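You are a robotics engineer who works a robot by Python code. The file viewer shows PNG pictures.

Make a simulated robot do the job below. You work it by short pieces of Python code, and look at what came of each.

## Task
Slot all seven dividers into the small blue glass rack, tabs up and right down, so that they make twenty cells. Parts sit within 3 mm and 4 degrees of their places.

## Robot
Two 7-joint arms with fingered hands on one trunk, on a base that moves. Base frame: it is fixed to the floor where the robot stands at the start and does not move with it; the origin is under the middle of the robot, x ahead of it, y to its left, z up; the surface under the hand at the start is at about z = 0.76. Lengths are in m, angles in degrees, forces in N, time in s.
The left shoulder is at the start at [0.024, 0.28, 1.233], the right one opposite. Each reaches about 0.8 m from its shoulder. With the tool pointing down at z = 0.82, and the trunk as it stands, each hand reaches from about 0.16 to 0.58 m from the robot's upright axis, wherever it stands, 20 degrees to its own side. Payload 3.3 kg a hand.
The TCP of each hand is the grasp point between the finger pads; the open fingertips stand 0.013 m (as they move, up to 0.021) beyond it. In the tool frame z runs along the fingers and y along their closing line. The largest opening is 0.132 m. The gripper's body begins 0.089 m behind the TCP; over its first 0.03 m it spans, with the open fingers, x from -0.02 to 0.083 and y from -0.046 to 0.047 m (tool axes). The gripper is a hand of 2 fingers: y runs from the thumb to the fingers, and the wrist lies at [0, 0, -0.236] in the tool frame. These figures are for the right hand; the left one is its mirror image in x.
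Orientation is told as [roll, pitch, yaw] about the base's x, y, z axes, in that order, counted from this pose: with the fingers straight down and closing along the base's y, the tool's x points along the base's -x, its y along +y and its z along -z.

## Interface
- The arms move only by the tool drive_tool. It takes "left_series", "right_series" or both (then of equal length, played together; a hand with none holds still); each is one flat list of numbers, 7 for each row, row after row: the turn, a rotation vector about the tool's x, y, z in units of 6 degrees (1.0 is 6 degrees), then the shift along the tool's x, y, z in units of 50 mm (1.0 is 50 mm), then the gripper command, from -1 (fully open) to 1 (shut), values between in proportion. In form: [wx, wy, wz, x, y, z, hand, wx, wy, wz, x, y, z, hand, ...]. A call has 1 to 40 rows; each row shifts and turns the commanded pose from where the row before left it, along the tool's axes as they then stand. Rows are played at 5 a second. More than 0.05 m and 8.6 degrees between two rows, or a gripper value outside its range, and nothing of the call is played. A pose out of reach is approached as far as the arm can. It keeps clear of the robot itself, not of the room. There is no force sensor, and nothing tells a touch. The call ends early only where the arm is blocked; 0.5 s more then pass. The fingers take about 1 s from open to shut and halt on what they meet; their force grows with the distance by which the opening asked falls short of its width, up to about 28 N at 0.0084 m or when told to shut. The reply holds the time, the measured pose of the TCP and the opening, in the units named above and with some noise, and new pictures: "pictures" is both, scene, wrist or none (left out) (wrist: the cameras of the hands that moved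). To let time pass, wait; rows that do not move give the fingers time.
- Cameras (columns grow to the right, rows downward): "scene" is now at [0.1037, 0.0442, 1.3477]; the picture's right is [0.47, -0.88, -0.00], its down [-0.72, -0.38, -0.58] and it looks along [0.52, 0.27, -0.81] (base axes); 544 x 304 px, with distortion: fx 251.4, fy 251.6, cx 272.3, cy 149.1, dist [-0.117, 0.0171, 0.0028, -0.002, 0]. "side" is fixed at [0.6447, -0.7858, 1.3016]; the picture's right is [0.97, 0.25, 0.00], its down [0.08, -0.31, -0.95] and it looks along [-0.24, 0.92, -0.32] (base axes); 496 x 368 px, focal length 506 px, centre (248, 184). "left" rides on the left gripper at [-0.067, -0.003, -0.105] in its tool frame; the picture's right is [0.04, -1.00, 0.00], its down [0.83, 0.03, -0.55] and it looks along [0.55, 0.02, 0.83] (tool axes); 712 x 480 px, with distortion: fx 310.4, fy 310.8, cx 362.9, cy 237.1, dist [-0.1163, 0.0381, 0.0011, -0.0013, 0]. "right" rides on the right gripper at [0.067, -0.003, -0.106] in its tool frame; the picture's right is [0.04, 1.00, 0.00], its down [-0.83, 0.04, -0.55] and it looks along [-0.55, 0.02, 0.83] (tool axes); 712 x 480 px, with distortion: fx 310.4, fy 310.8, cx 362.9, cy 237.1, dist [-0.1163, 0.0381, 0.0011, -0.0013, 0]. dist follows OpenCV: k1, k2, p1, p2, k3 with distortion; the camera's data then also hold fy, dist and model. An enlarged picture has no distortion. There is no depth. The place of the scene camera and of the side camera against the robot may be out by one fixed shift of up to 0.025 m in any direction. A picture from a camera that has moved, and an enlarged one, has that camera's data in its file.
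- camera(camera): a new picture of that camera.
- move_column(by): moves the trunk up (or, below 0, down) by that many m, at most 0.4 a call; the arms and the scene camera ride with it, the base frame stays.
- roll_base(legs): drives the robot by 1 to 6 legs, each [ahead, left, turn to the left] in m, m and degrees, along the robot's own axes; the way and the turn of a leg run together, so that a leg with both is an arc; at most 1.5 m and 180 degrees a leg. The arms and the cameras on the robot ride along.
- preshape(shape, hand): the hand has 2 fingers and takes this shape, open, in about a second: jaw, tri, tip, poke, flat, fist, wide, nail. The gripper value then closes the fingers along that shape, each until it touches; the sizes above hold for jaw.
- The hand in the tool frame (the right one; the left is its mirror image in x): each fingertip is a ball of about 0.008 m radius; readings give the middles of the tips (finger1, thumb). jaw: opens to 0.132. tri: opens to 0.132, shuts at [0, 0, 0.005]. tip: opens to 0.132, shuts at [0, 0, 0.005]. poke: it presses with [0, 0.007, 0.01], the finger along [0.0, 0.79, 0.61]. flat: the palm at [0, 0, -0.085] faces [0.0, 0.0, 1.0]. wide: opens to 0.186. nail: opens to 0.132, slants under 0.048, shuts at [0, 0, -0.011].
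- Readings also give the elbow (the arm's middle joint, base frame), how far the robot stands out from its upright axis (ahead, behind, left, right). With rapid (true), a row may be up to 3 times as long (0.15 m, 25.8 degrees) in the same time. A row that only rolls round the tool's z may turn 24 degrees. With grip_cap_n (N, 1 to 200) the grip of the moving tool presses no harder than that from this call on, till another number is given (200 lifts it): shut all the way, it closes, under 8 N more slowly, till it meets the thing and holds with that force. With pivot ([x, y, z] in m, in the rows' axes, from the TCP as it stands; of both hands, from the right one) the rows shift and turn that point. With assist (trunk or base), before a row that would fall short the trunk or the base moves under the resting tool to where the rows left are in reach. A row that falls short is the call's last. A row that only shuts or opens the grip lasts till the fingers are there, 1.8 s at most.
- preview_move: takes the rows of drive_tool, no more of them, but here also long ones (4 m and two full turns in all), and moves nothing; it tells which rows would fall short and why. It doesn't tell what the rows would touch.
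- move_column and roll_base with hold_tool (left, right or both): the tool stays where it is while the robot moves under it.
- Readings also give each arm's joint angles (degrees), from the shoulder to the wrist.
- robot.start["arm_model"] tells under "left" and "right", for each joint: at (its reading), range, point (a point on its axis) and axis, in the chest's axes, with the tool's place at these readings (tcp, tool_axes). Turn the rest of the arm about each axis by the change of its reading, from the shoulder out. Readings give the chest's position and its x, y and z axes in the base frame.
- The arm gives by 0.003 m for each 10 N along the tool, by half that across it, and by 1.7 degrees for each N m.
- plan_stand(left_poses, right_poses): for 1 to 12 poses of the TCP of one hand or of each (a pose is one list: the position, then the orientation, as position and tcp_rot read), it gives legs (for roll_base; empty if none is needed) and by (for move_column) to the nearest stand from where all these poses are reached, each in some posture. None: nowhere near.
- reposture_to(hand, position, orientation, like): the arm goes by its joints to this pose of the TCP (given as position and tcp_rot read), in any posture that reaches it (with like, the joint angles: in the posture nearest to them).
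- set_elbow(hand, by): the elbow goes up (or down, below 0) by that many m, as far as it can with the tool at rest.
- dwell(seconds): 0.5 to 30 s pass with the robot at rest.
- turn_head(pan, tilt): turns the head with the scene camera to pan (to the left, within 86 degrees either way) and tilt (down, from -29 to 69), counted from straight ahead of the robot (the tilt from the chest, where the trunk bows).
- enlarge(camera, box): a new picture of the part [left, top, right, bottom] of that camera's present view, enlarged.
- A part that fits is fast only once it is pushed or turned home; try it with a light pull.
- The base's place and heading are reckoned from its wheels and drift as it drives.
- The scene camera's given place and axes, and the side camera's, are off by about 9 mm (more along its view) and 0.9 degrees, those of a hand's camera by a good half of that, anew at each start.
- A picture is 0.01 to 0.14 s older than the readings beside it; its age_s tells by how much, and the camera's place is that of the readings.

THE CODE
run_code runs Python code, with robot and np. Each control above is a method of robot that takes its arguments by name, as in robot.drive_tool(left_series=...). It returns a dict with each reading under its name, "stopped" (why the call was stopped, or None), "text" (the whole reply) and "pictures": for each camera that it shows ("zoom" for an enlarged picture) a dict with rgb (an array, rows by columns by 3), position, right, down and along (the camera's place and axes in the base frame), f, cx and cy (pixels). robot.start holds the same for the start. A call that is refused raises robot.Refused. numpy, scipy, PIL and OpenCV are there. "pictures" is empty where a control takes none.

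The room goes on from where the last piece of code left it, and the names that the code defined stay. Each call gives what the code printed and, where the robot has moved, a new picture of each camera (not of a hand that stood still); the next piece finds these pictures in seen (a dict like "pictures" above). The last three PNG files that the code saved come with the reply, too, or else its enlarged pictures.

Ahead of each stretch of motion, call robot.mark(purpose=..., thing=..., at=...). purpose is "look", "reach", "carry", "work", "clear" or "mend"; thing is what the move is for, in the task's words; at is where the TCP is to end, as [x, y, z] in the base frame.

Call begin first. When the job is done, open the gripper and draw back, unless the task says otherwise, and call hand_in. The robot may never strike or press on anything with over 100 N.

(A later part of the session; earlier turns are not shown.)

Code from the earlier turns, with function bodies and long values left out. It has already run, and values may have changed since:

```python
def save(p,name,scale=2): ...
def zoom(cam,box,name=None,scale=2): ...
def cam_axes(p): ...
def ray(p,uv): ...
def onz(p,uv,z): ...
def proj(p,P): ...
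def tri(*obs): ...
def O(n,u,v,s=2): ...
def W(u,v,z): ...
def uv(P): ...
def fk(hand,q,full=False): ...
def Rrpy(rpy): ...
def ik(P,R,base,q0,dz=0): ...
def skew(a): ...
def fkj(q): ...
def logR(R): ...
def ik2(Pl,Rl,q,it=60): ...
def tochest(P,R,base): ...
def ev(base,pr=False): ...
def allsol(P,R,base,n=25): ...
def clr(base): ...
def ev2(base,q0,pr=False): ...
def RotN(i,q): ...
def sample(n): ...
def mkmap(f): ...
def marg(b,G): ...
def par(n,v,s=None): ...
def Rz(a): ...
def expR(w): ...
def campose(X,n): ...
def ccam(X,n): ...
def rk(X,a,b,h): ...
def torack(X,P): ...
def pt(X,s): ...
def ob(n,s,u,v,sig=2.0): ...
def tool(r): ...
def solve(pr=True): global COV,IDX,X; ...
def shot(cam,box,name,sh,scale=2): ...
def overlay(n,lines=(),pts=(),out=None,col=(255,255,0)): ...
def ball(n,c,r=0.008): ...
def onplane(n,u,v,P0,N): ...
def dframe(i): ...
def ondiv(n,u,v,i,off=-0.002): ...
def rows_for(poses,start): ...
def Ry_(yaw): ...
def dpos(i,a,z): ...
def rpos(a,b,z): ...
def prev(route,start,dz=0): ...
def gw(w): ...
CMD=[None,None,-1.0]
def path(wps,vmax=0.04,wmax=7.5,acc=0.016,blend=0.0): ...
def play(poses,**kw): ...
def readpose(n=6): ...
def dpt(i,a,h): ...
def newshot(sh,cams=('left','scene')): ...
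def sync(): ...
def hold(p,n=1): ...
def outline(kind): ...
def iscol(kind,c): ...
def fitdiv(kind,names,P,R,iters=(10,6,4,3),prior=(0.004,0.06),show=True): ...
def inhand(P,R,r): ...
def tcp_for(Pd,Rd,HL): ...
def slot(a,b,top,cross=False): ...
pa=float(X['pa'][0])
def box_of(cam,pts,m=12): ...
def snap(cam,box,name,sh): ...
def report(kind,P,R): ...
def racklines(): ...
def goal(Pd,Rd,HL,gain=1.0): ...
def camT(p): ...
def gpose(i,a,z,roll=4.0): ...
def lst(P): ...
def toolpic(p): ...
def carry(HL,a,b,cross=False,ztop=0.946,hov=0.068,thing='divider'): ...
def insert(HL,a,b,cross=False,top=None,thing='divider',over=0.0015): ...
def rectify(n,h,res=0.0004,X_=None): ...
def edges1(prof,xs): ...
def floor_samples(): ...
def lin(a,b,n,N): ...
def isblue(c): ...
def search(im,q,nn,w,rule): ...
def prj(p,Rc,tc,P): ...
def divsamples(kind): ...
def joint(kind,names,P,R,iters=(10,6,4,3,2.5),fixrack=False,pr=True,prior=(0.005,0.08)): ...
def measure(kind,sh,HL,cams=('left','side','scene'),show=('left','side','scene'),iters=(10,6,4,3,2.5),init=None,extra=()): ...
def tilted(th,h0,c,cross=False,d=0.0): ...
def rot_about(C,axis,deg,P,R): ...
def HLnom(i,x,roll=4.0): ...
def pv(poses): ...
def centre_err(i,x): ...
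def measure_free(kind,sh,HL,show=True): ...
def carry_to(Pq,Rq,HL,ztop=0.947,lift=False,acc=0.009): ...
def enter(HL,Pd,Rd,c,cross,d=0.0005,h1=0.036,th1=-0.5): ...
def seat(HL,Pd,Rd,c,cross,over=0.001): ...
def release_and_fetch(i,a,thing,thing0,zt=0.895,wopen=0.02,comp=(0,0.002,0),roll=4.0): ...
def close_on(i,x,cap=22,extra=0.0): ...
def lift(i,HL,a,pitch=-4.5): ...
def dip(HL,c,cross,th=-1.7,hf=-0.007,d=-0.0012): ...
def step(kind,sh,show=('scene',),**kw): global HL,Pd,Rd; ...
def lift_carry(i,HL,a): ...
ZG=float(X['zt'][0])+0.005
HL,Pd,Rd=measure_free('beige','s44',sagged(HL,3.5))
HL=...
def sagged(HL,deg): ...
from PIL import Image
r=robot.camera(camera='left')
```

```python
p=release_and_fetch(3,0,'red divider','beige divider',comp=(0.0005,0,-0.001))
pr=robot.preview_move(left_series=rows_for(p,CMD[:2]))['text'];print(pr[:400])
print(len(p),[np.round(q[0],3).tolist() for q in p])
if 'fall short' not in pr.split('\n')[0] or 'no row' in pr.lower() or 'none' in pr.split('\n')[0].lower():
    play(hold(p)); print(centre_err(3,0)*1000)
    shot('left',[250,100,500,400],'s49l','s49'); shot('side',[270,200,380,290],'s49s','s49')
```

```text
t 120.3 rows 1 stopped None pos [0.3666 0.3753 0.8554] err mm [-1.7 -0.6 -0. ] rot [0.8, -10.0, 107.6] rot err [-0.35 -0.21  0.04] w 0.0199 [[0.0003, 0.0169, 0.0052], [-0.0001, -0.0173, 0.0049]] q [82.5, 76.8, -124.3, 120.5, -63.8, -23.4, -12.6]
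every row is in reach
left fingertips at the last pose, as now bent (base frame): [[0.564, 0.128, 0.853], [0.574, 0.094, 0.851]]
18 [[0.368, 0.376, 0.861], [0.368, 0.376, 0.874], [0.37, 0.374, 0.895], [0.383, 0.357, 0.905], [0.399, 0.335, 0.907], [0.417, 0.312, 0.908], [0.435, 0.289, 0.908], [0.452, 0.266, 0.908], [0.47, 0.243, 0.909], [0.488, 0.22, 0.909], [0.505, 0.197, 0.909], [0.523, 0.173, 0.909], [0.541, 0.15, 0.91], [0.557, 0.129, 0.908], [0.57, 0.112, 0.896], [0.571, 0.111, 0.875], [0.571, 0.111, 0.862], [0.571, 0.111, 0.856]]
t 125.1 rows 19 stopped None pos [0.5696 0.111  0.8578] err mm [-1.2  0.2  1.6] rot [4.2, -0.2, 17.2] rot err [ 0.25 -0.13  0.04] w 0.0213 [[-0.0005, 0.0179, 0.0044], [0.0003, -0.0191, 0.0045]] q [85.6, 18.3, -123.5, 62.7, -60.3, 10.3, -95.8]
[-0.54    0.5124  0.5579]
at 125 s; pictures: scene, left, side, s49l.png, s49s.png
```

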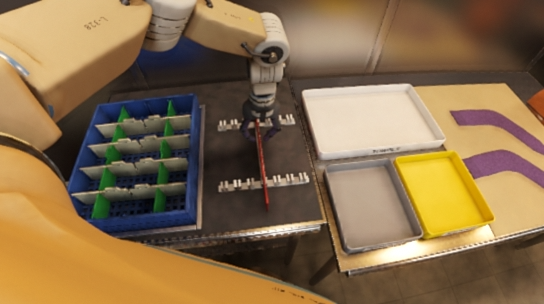

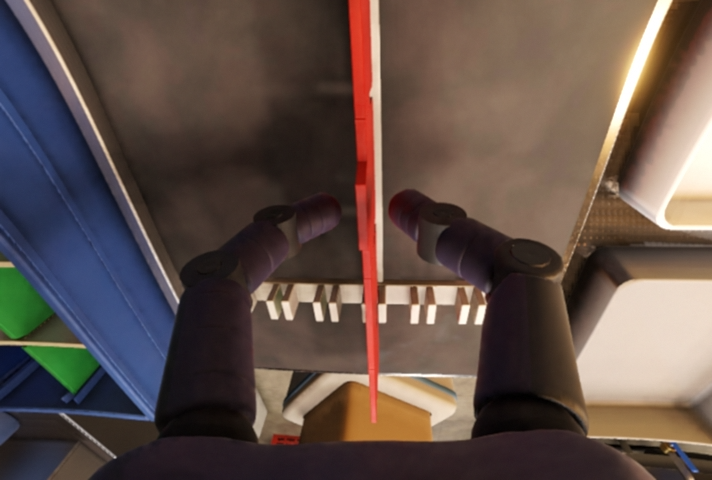

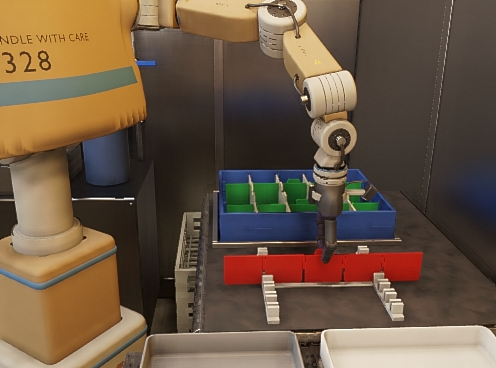

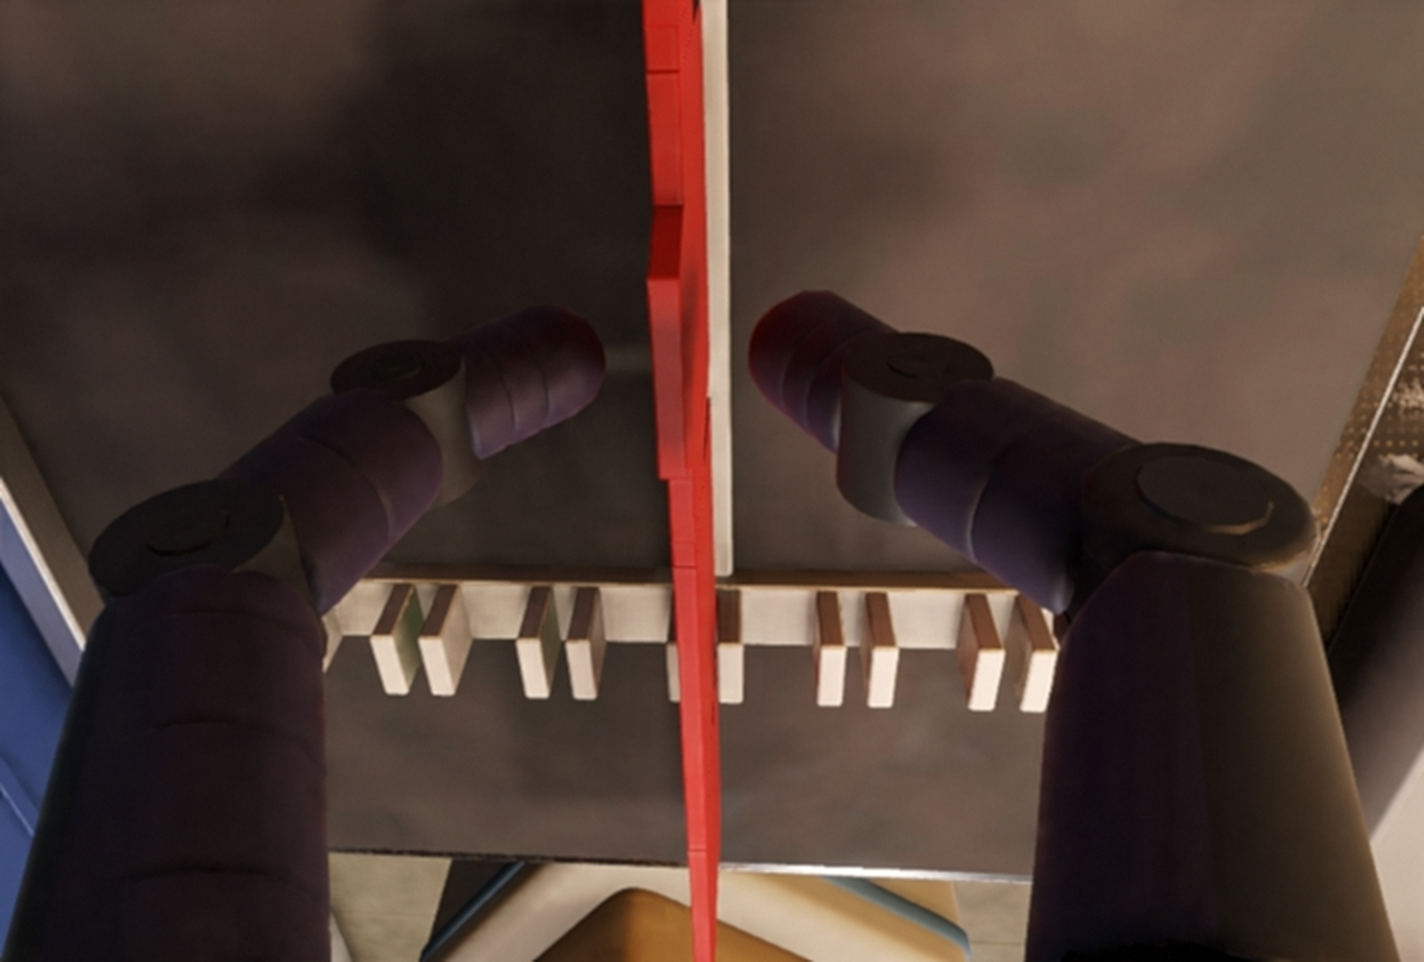

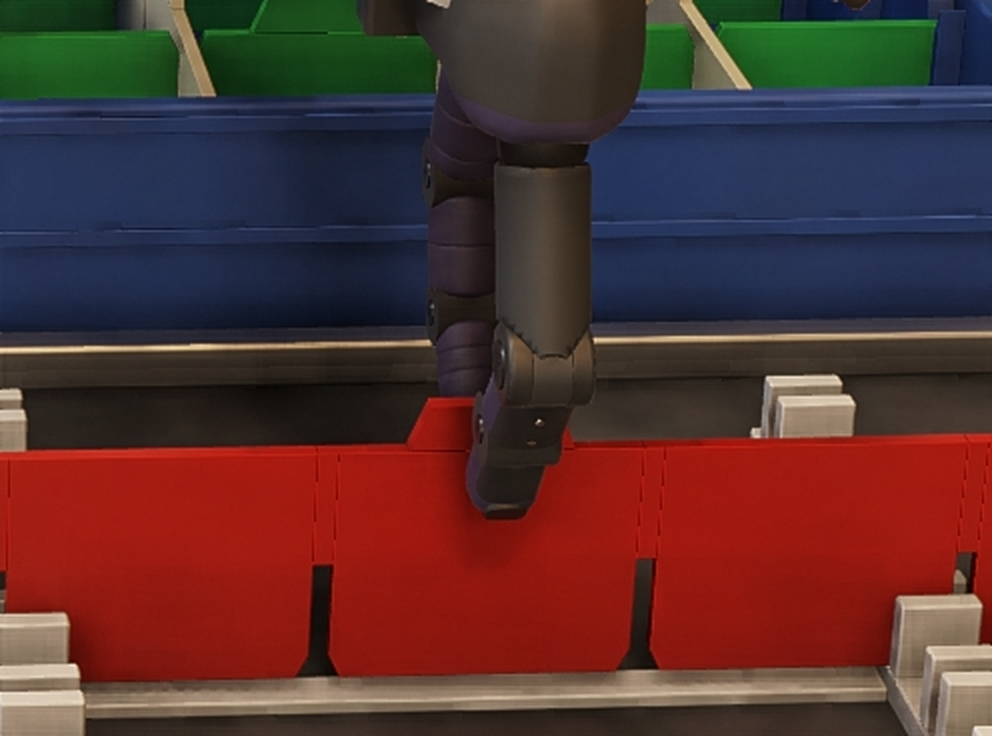

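```python
robot.mark(purpose='reach',thing='red divider',at=lst(CMD[0]))
HL=close_on(3,0,cap=22)
print(HL)
shot('left',[250,100,500,400],'s50l','s50'); shot('side',[270,200,380,290],'s50s','s50')
```

```text
t 126.5 rows 2 stopped None pos [0.5698 0.1106 0.8578] err mm [-1.4  0.2  1.6] rot [4.2, -0.2, 17.2] rot err [ 0.25 -0.13  0.04] w 0.0089 [[-0.0005, 0.0066, 0.0019], [0.0006, -0.0092, 0.0026]] q [85.6, 18.2, -123.5, 62.6, -60.3, 10.3, -95.8]
grip err [-0.4669  0.0712  0.5579]
(array([-0.0005, -0.0002,  0.0056]), array([[-1.    , -0.0007, -0.0035],
       [-0.001 ,  0.9973,  0.0732],
       [ 0.0034,  0.0732, -0.9973]]))
at 126 s; pictures: scene, left, side, s50l.png, s50s.png
```

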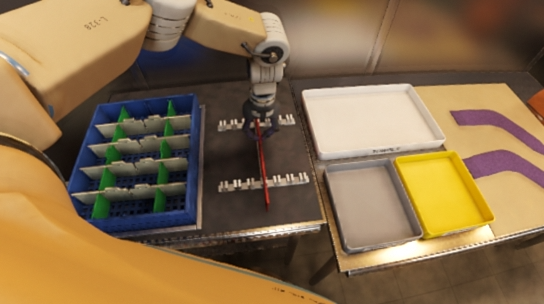

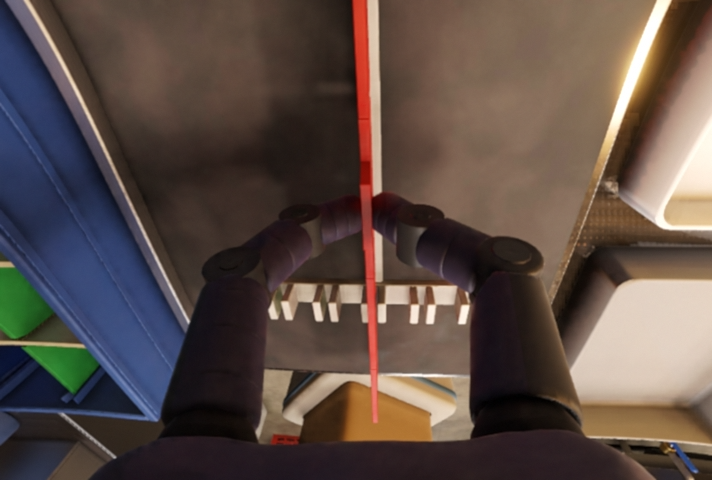

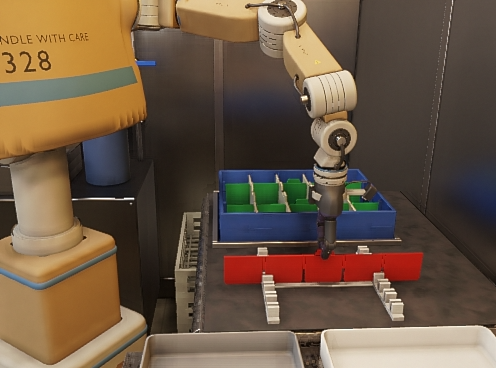

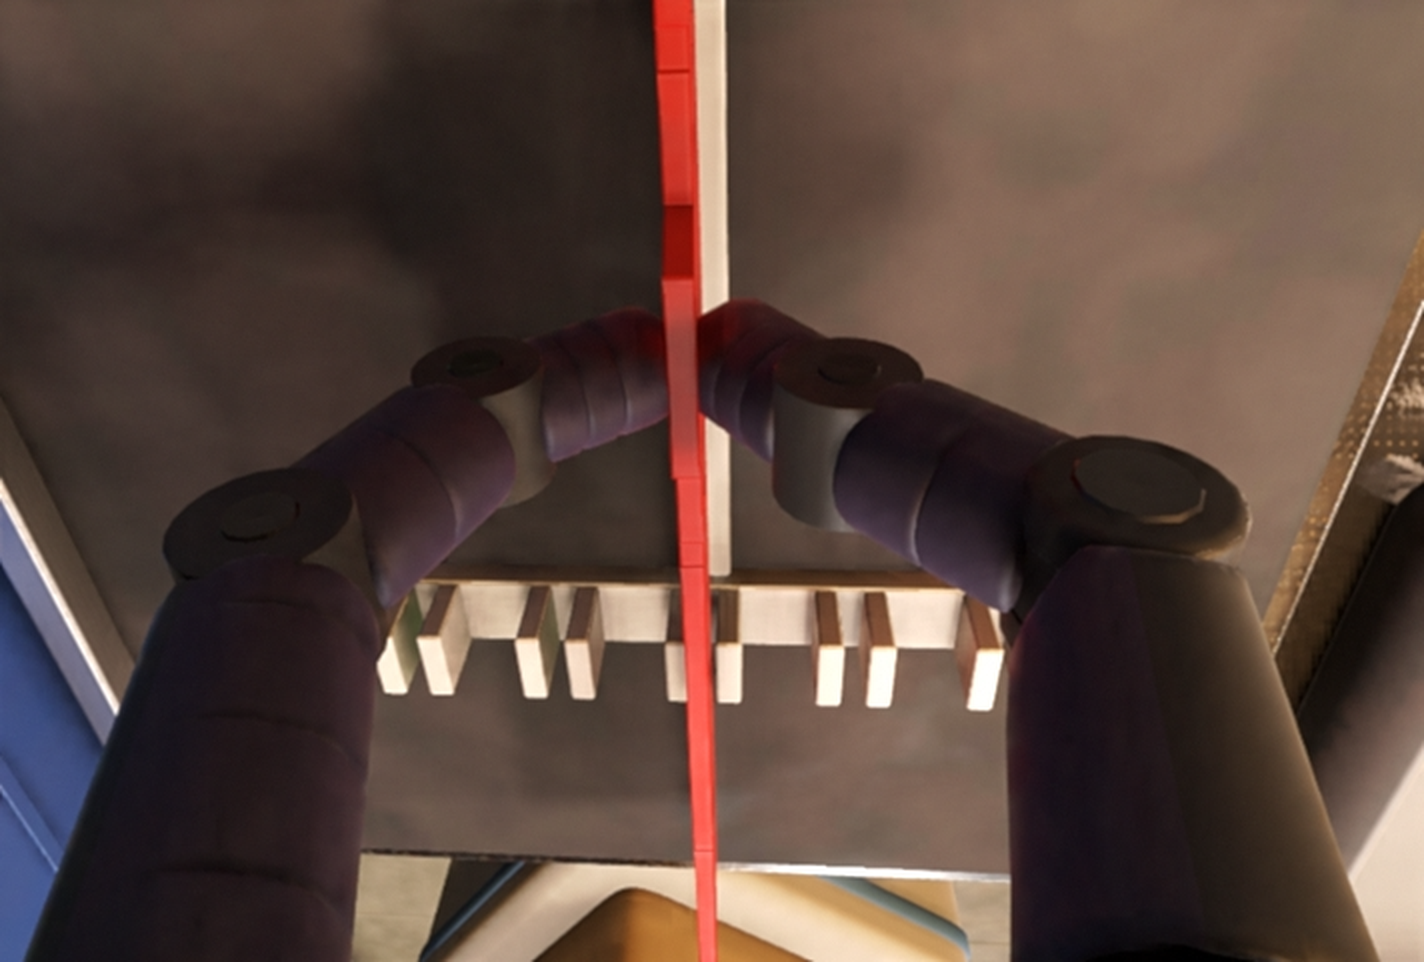

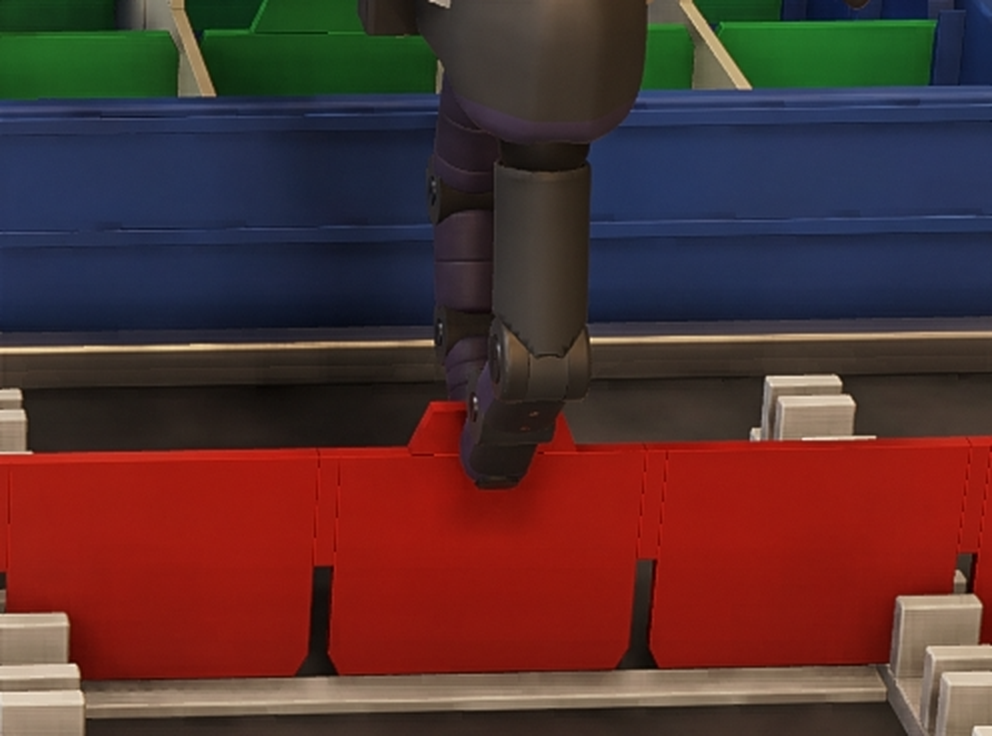

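```python
p=carry(HL,0,0,thing='red divider',ztop=0.952,hov=0.070)
pr=robot.preview_move(left_series=rows_for(p,CMD[:2]))['text'];print(pr[:200])
if pr.startswith('every row'):
    play(hold(p,2))
    step('red','s51',show=('left','side','side2'))
```

```text
every row is in reach
left fingertips at the last pose, as now bent (base frame): [[0.465, 0.451, 0.938], [0.469, 0.437, 0.937]]
t 131.1 rows 19 stopped None pos [0.466  0.4466 0.9386] err mm [-2.2  1.4 -0.5] rot [4.2, -0.2, 17.2] rot err [ 0.   -0.   -0.25] w 0.0089 [[-0.0005, 0.0066, 0.0019], [0.0007, -0.009, 0.0029]] q [108.6, 86.7, -125.0, 99.6, -76.1, -4.7, -131.7]
s51left floor 183 -0.04/0.15; s51left div 353 -0.13/0.26; s51side nearout 40 0.08/0.22; s51side div 307 -0.06/0.31; s51side2 farout 24 0.34/0.34; s51side2 farv 15 -0.03/0.09; s51side2 div 206 0.03/0.13; s51scene floor 135 -0.01/0.18; s51scene div 277 -0.15/0.26
rack [ 0.4687  0.4448  0.8636 17.3924] shift from start (a,b mm, deg) [ 1.77 -0.62] 0.273 [('n_left_s51', array([ 0. , -0.3,  0.1,  0.6, -0.1,  0.8])), ('n_scene_s51', array([ 0.2,  0. ,  0.4,  0.1,  0.9, -0.5]))]
in hand: pos mm [-1.1 -2.7  6.1] roll,pitch,yaw dev [-0.94  0.5  -0.09]
   near top [-194.3    1.2   69.8]   near bot [-194.6    4.6    9.9]   far top [192.6  -0.5  67.7]   far bot [192.3   2.9   7.8]
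tilt -0.30957124936859826
at 131 s; pictures: scene, left, side, s51left_ov.png, s51side_ov.png, s51side2_ov.png
```

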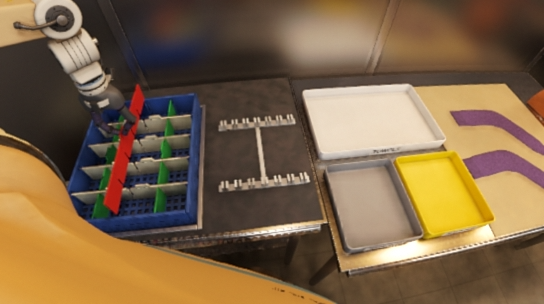

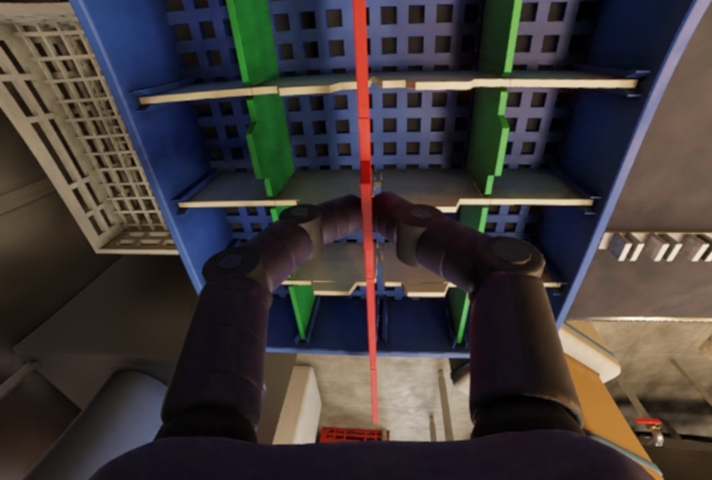

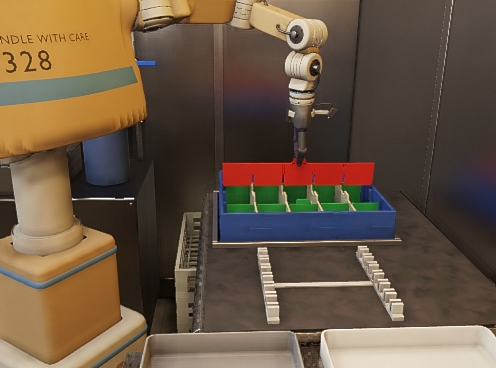

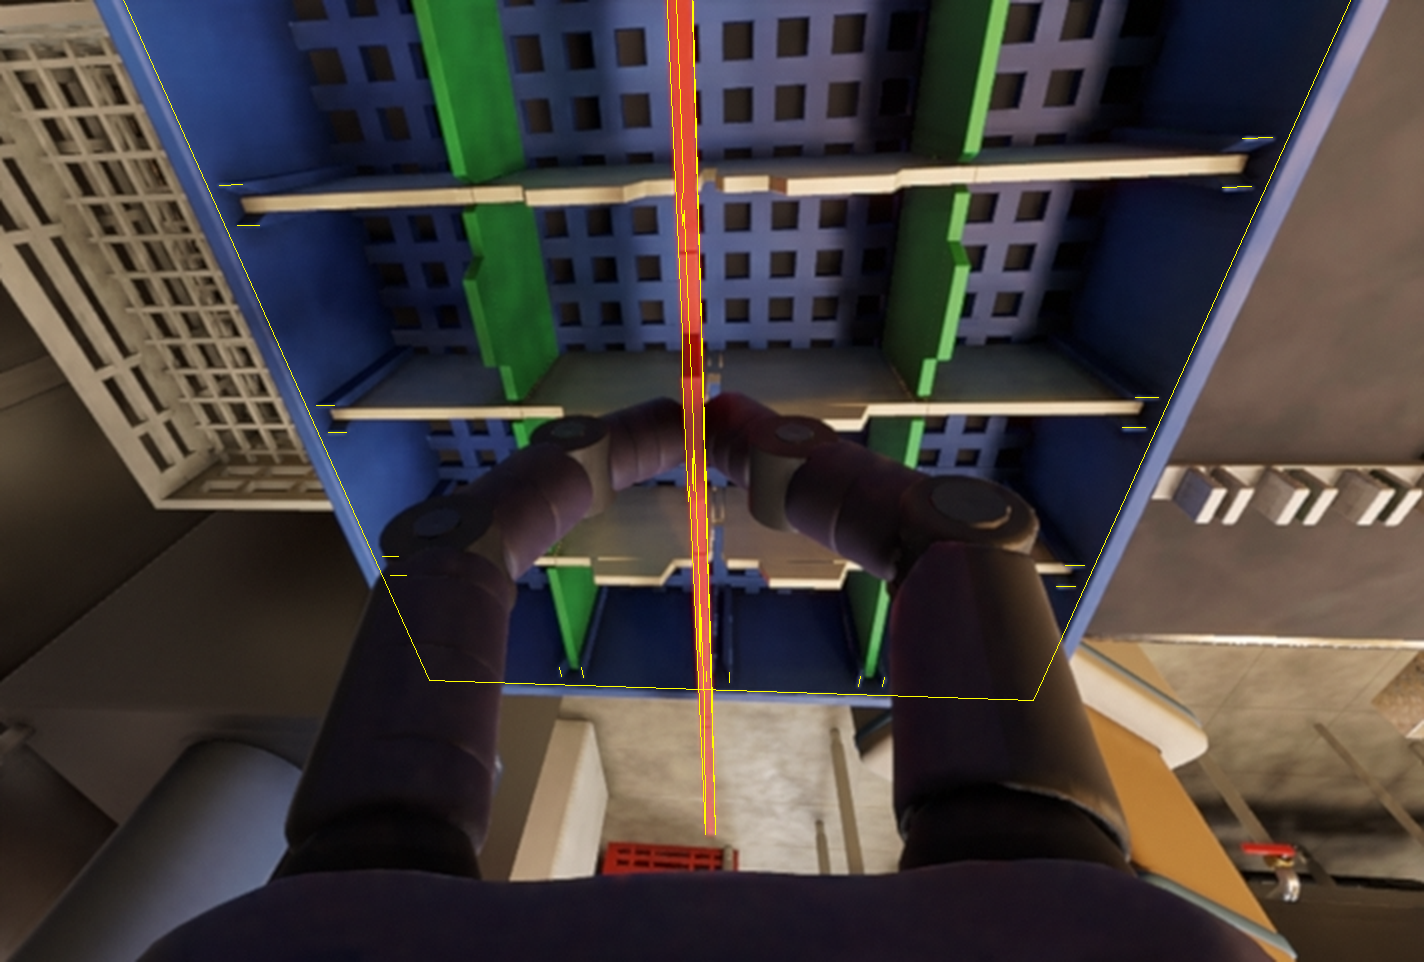

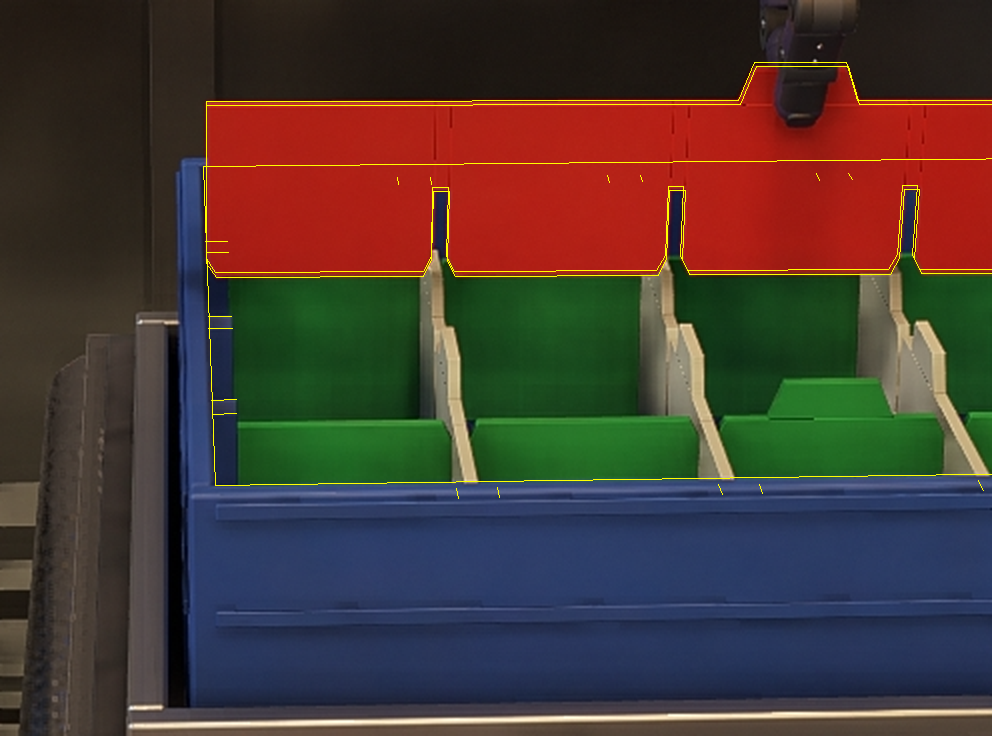

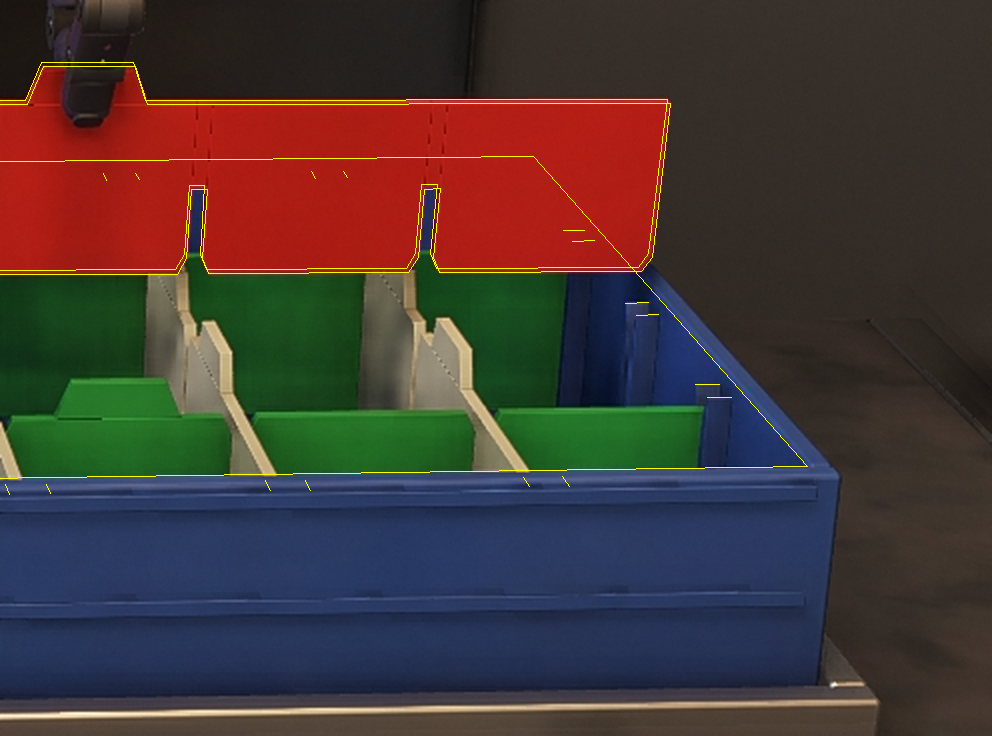

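```python
p=dip(HL,0,False,th=-1.3,hf=-0.006,d=-0.001)
robot.mark(purpose='carry',thing='red divider',at=lst(p[-1][0]))
print(CMD[0],[np.round(q[0],4).tolist() for q in p])
play(hold(p))
step('red','s52',show=('left','side','side2'))
```

```text
[0.4682 0.4452 0.9391] [[0.4692, 0.4455, 0.938], [0.4694, 0.4456, 0.9348], [0.4694, 0.4456, 0.9308], [0.4694, 0.4456, 0.9285]]
t 132.2 rows 5 stopped None pos [0.4693 0.4477 0.9299] err mm [-0.1  2.1  1.4] rot [1.0, 0.5, 17.6] rot err [ 0.15 -0.26 -0.13] w 0.0089 [[-0.0005, 0.0066, 0.0019], [0.0007, -0.009, 0.0029]] q [107.1, 87.4, -125.4, 96.6, -72.4, -1.8, -135.1]
s52left floor 182 -0.02/0.19; s52left div 352 -0.14/0.22; s52side nearout 40 0.11/0.26; s52side div 309 -0.03/0.29; s52side2 farout 22 0.25/0.25; s52side2 farv 15 -0.04/0.07; s52side2 div 206 -0.01/0.16; s52scene floor 128 -0.02/0.19; s52scene div 278 -0.12/0.22
rack [ 0.4687  0.4449  0.8636 17.3811] shift from start (a,b mm, deg) [ 1.83 -0.5 ] 0.261 [('n_left_s52', array([ 0.2,  0.4,  0.2, -0.6,  0.1,  0.8])), ('n_scene_s52', array([ 0.2, -0. ,  0.3,  0.2,  0.9, -0.4]))]
in hand: pos mm [-0.5 -2.8  6.9] roll,pitch,yaw dev [-0.61  0.21 -0.06]
   near top [-191.5   -0.8   61.8]   near bot [-192.3   -0.4    1.8]   far top [195.3   0.4  56.9]   far bot [194.6   0.8  -3.1]
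tilt -0.715580838021433
at 132 s; pictures: scene, left, side, s52left_ov.png, s52side_ov.png, s52side2_ov.png
```

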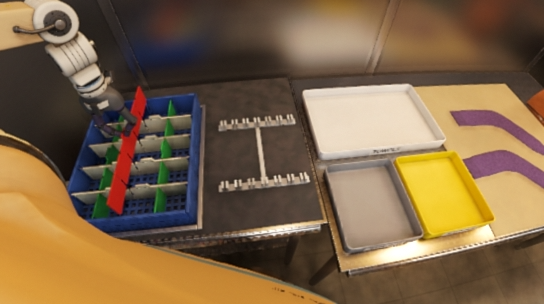

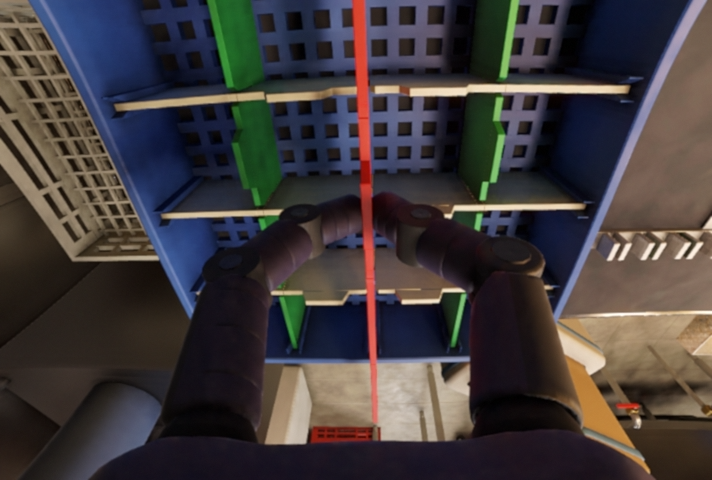

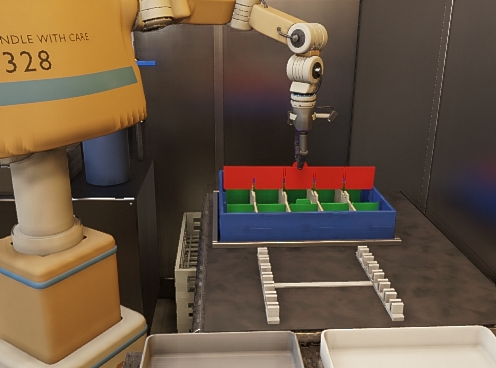

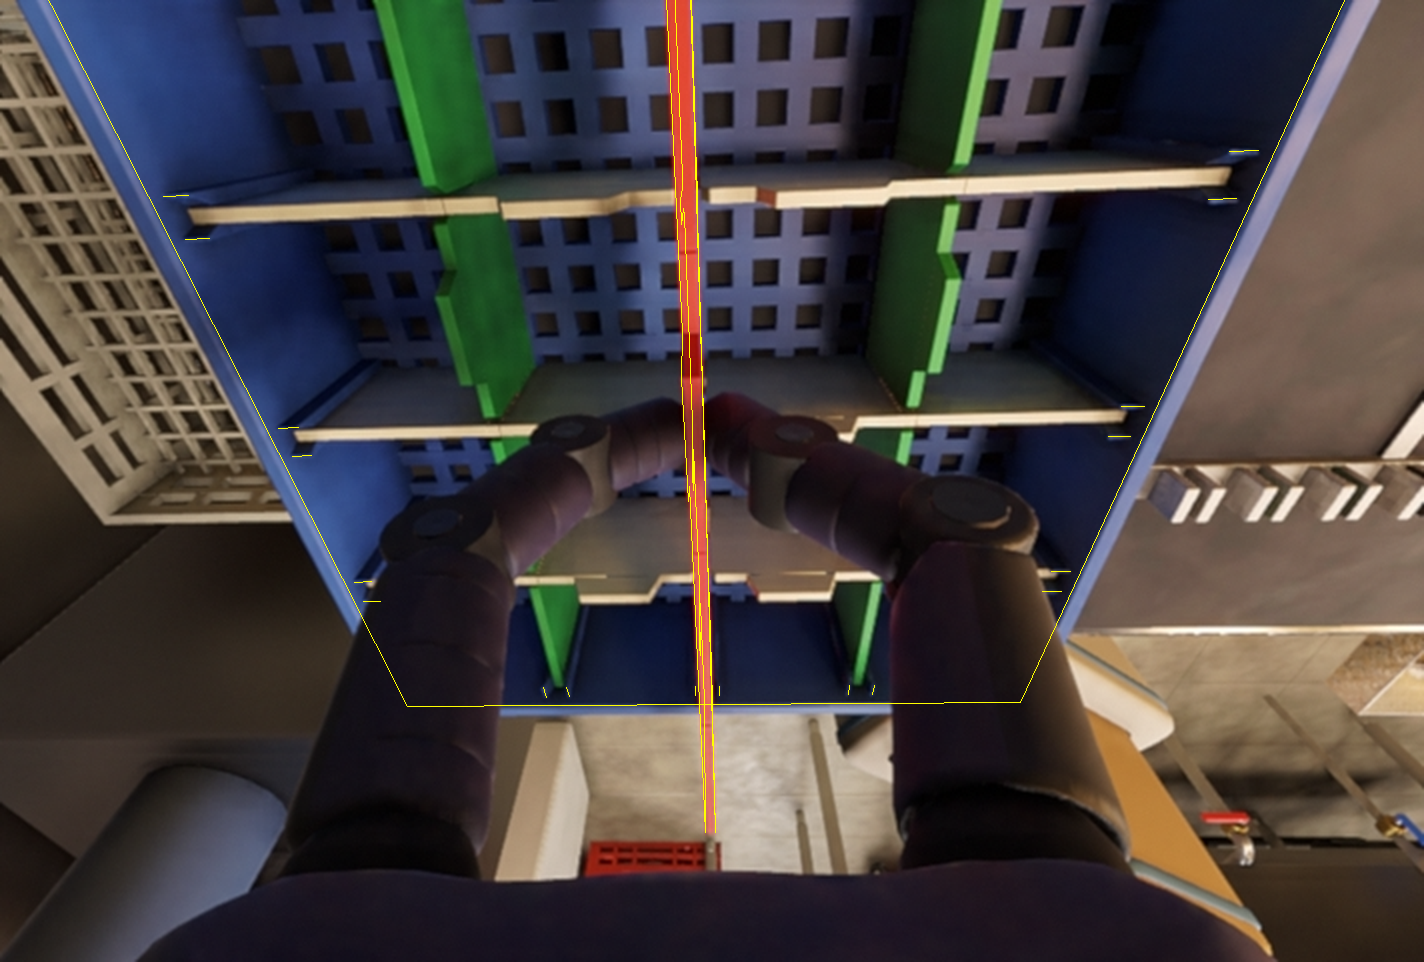

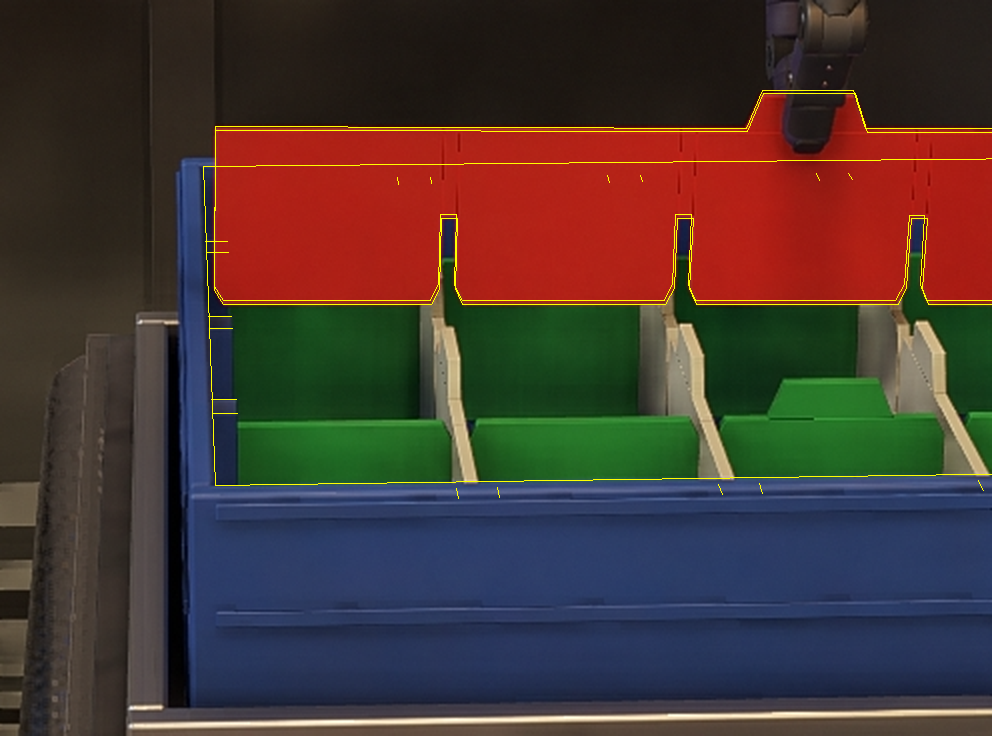

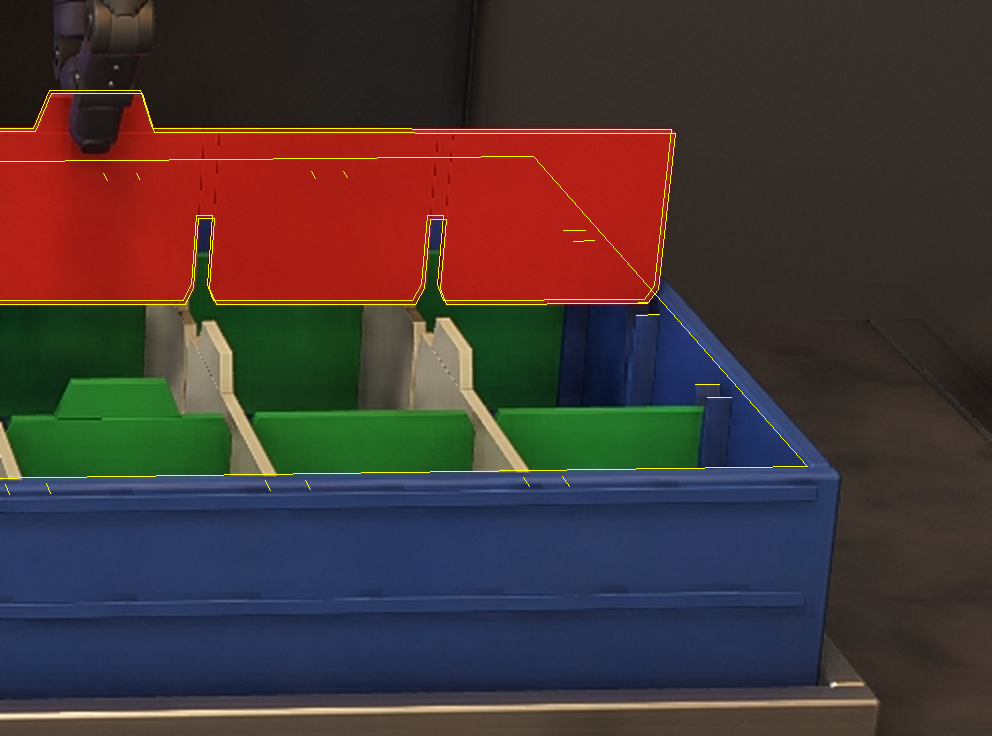

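```python
p=enter(HL,Pd,Rd,0,False,d=0.0001,h1=0.040,th1=-0.3)
robot.mark(purpose='work',thing='red divider',at=lst(p[-1][0]))
print(CMD[0],[np.round(q[0],4).tolist() for q in p])
play(hold(p))
step('red','s53',show=('left','side','side2'))
```

```text
[0.4694 0.4456 0.9285] [[0.4683, 0.4455, 0.9281], [0.4682, 0.4455, 0.9256], [0.468, 0.4454, 0.9211], [0.4679, 0.4454, 0.9159], [0.4677, 0.4453, 0.9114], [0.4676, 0.4453, 0.9091]]
t 133.7 rows 7 stopped None pos [0.4694 0.4459 0.9095] err mm [1.8 0.6 0.4] rot [0.5, 0.0, 17.6] rot err [ 0.06 -0.38  0.03] w 0.0089 [[-0.0005, 0.0066, 0.0019], [0.0007, -0.009, 0.0029]] q [103.7, 87.0, -127.0, 96.3, -66.6, -2.3, -135.1]
s53left floor 171 -0.09/0.20; s53left div 334 -0.18/0.30; s53side nearout 39 0.10/0.15; s53side leftout 15 0.05/0.07; s53side div 282 0.05/0.33; s53side2 farout 31 0.24/0.24; s53side2 leftout 16 0.09/0.14; s53side2 farv 15 0.00/0.08; s53side2 div 171 0.27/0.33; s53scene floor 114 0.03/0.25; s53scene div 260 0.04/0.23
rack [ 0.4676  0.4447  0.8636 17.4128] shift from start (a,b mm, deg) [ 0.73 -0.36] 0.293 [('n_left_s53', array([-0.3, -0.3,  0.3,  0.4, -0.9,  0.1])), ('n_scene_s53', array([ 0.2, -0. ,  0.2,  0.3,  1.2, -0.3]))]
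in hand: pos mm [ 0.1 -1.8  5.1] roll,pitch,yaw dev [-0.67  4.71 -0.18]
   near top [-190.8   -1.3   56.7]   near bot [-195.7   -1.4   -3.1]   far top [194.8  -1.1  24.9]   far bot [189.9  -1.3 -34.9]
tilt -4.7107901656216695
at 134 s; pictures: scene, left, side, s53left_ov.png, s53side_ov.png, s53side2_ov.png
```

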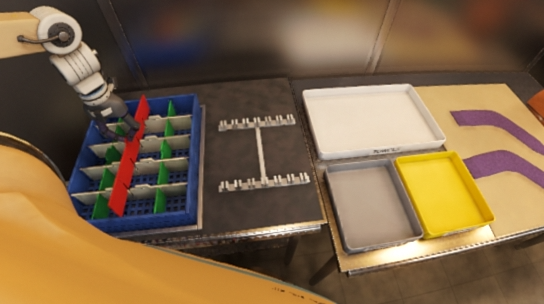

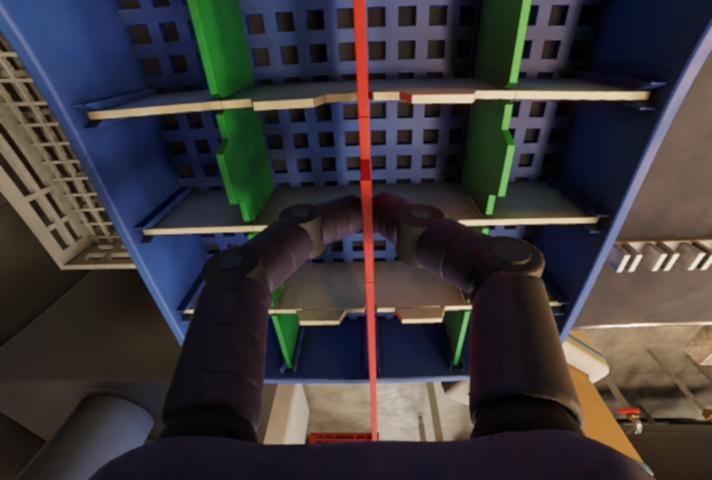

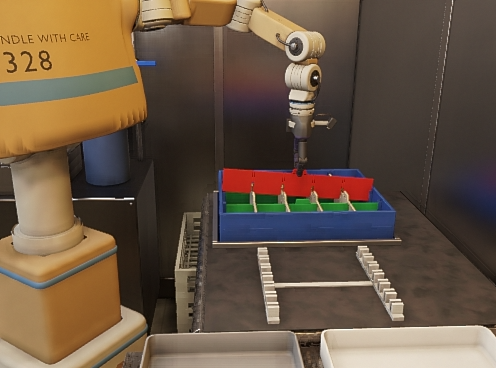

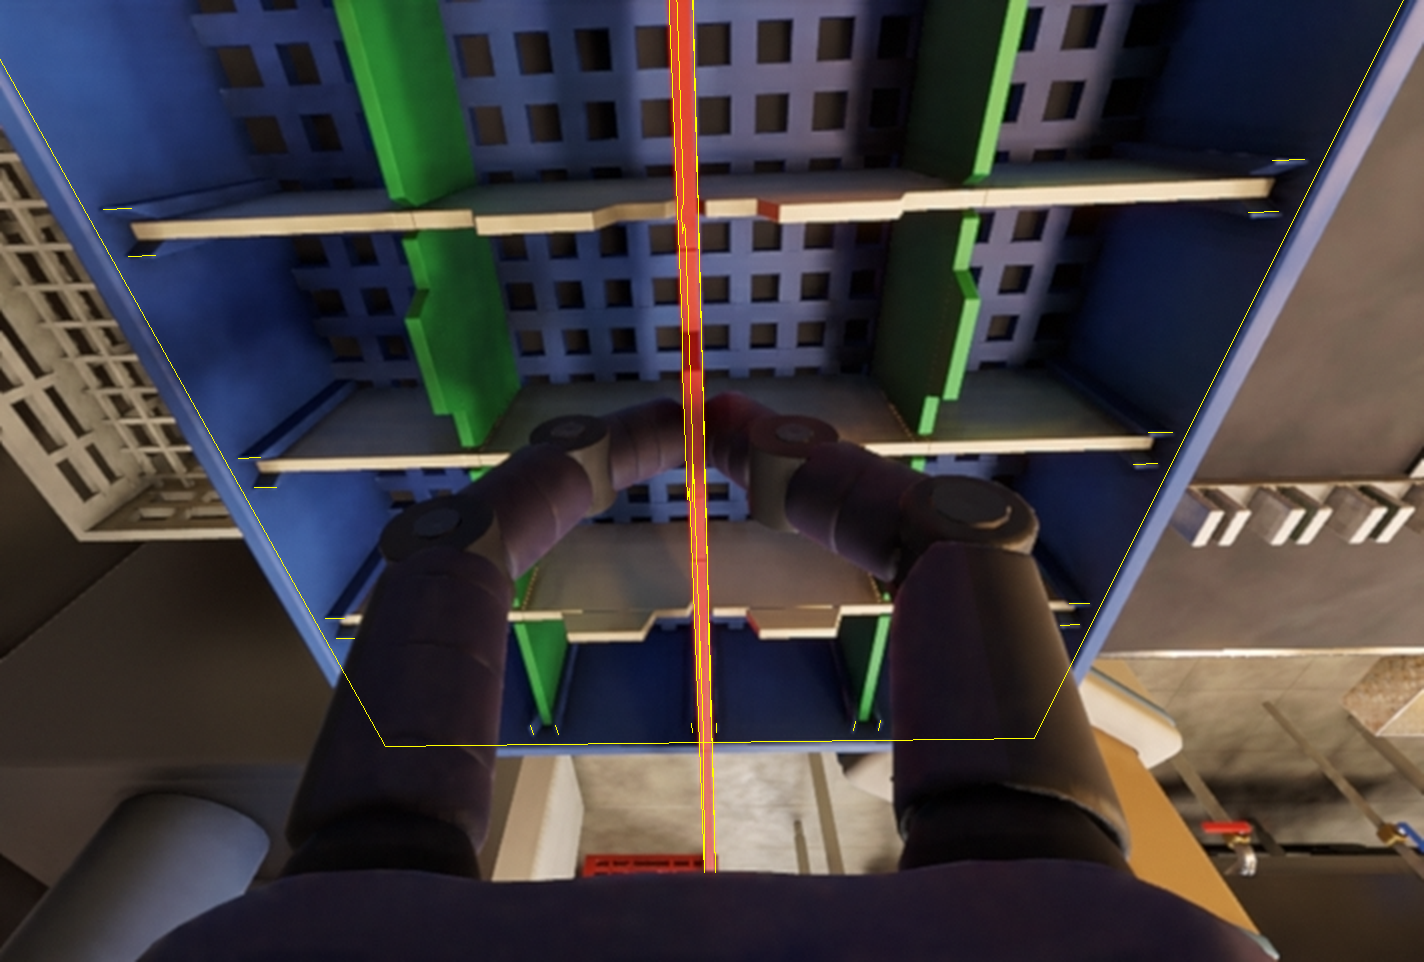

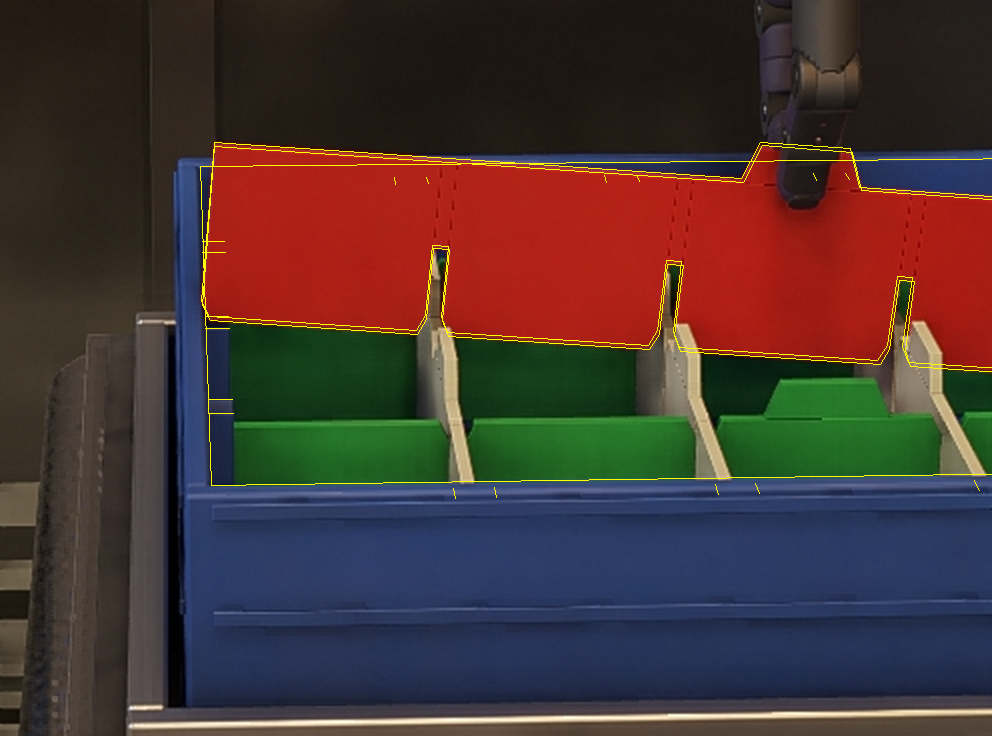

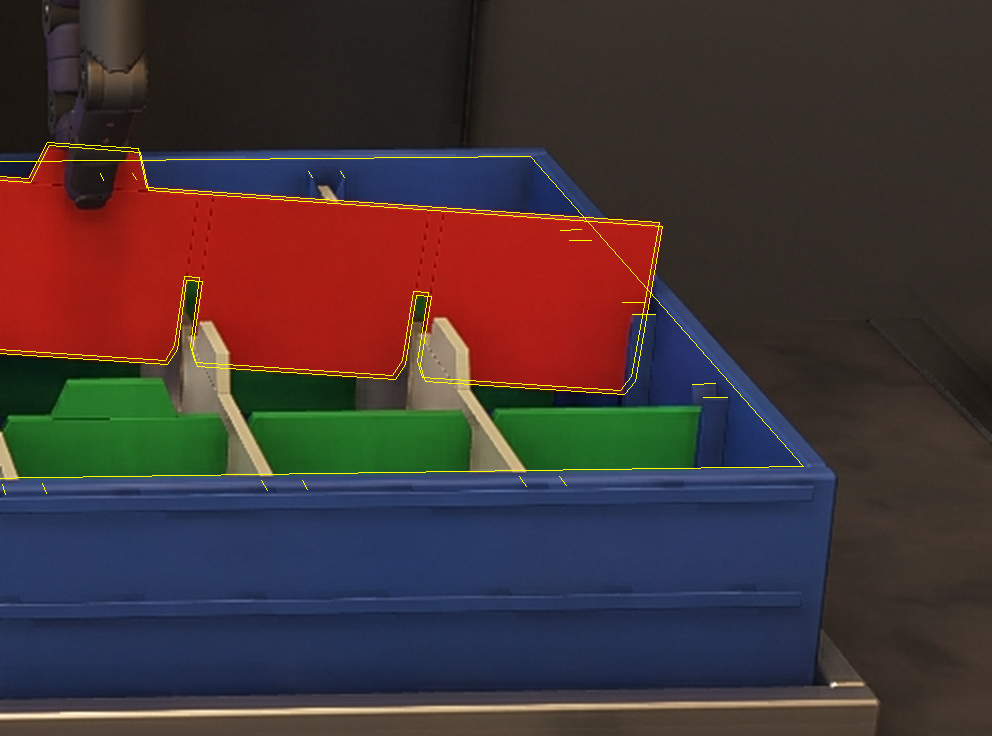

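```python
zoom('side',[212,175,252,205],'n53',2); zoom('side',[352,180,392,210],'f53',2); zoom('scene',[95,190,145,228],'sc53',2)
```

```text
at 134 s; pictures: n53.png, f53.png, sc53.png
```

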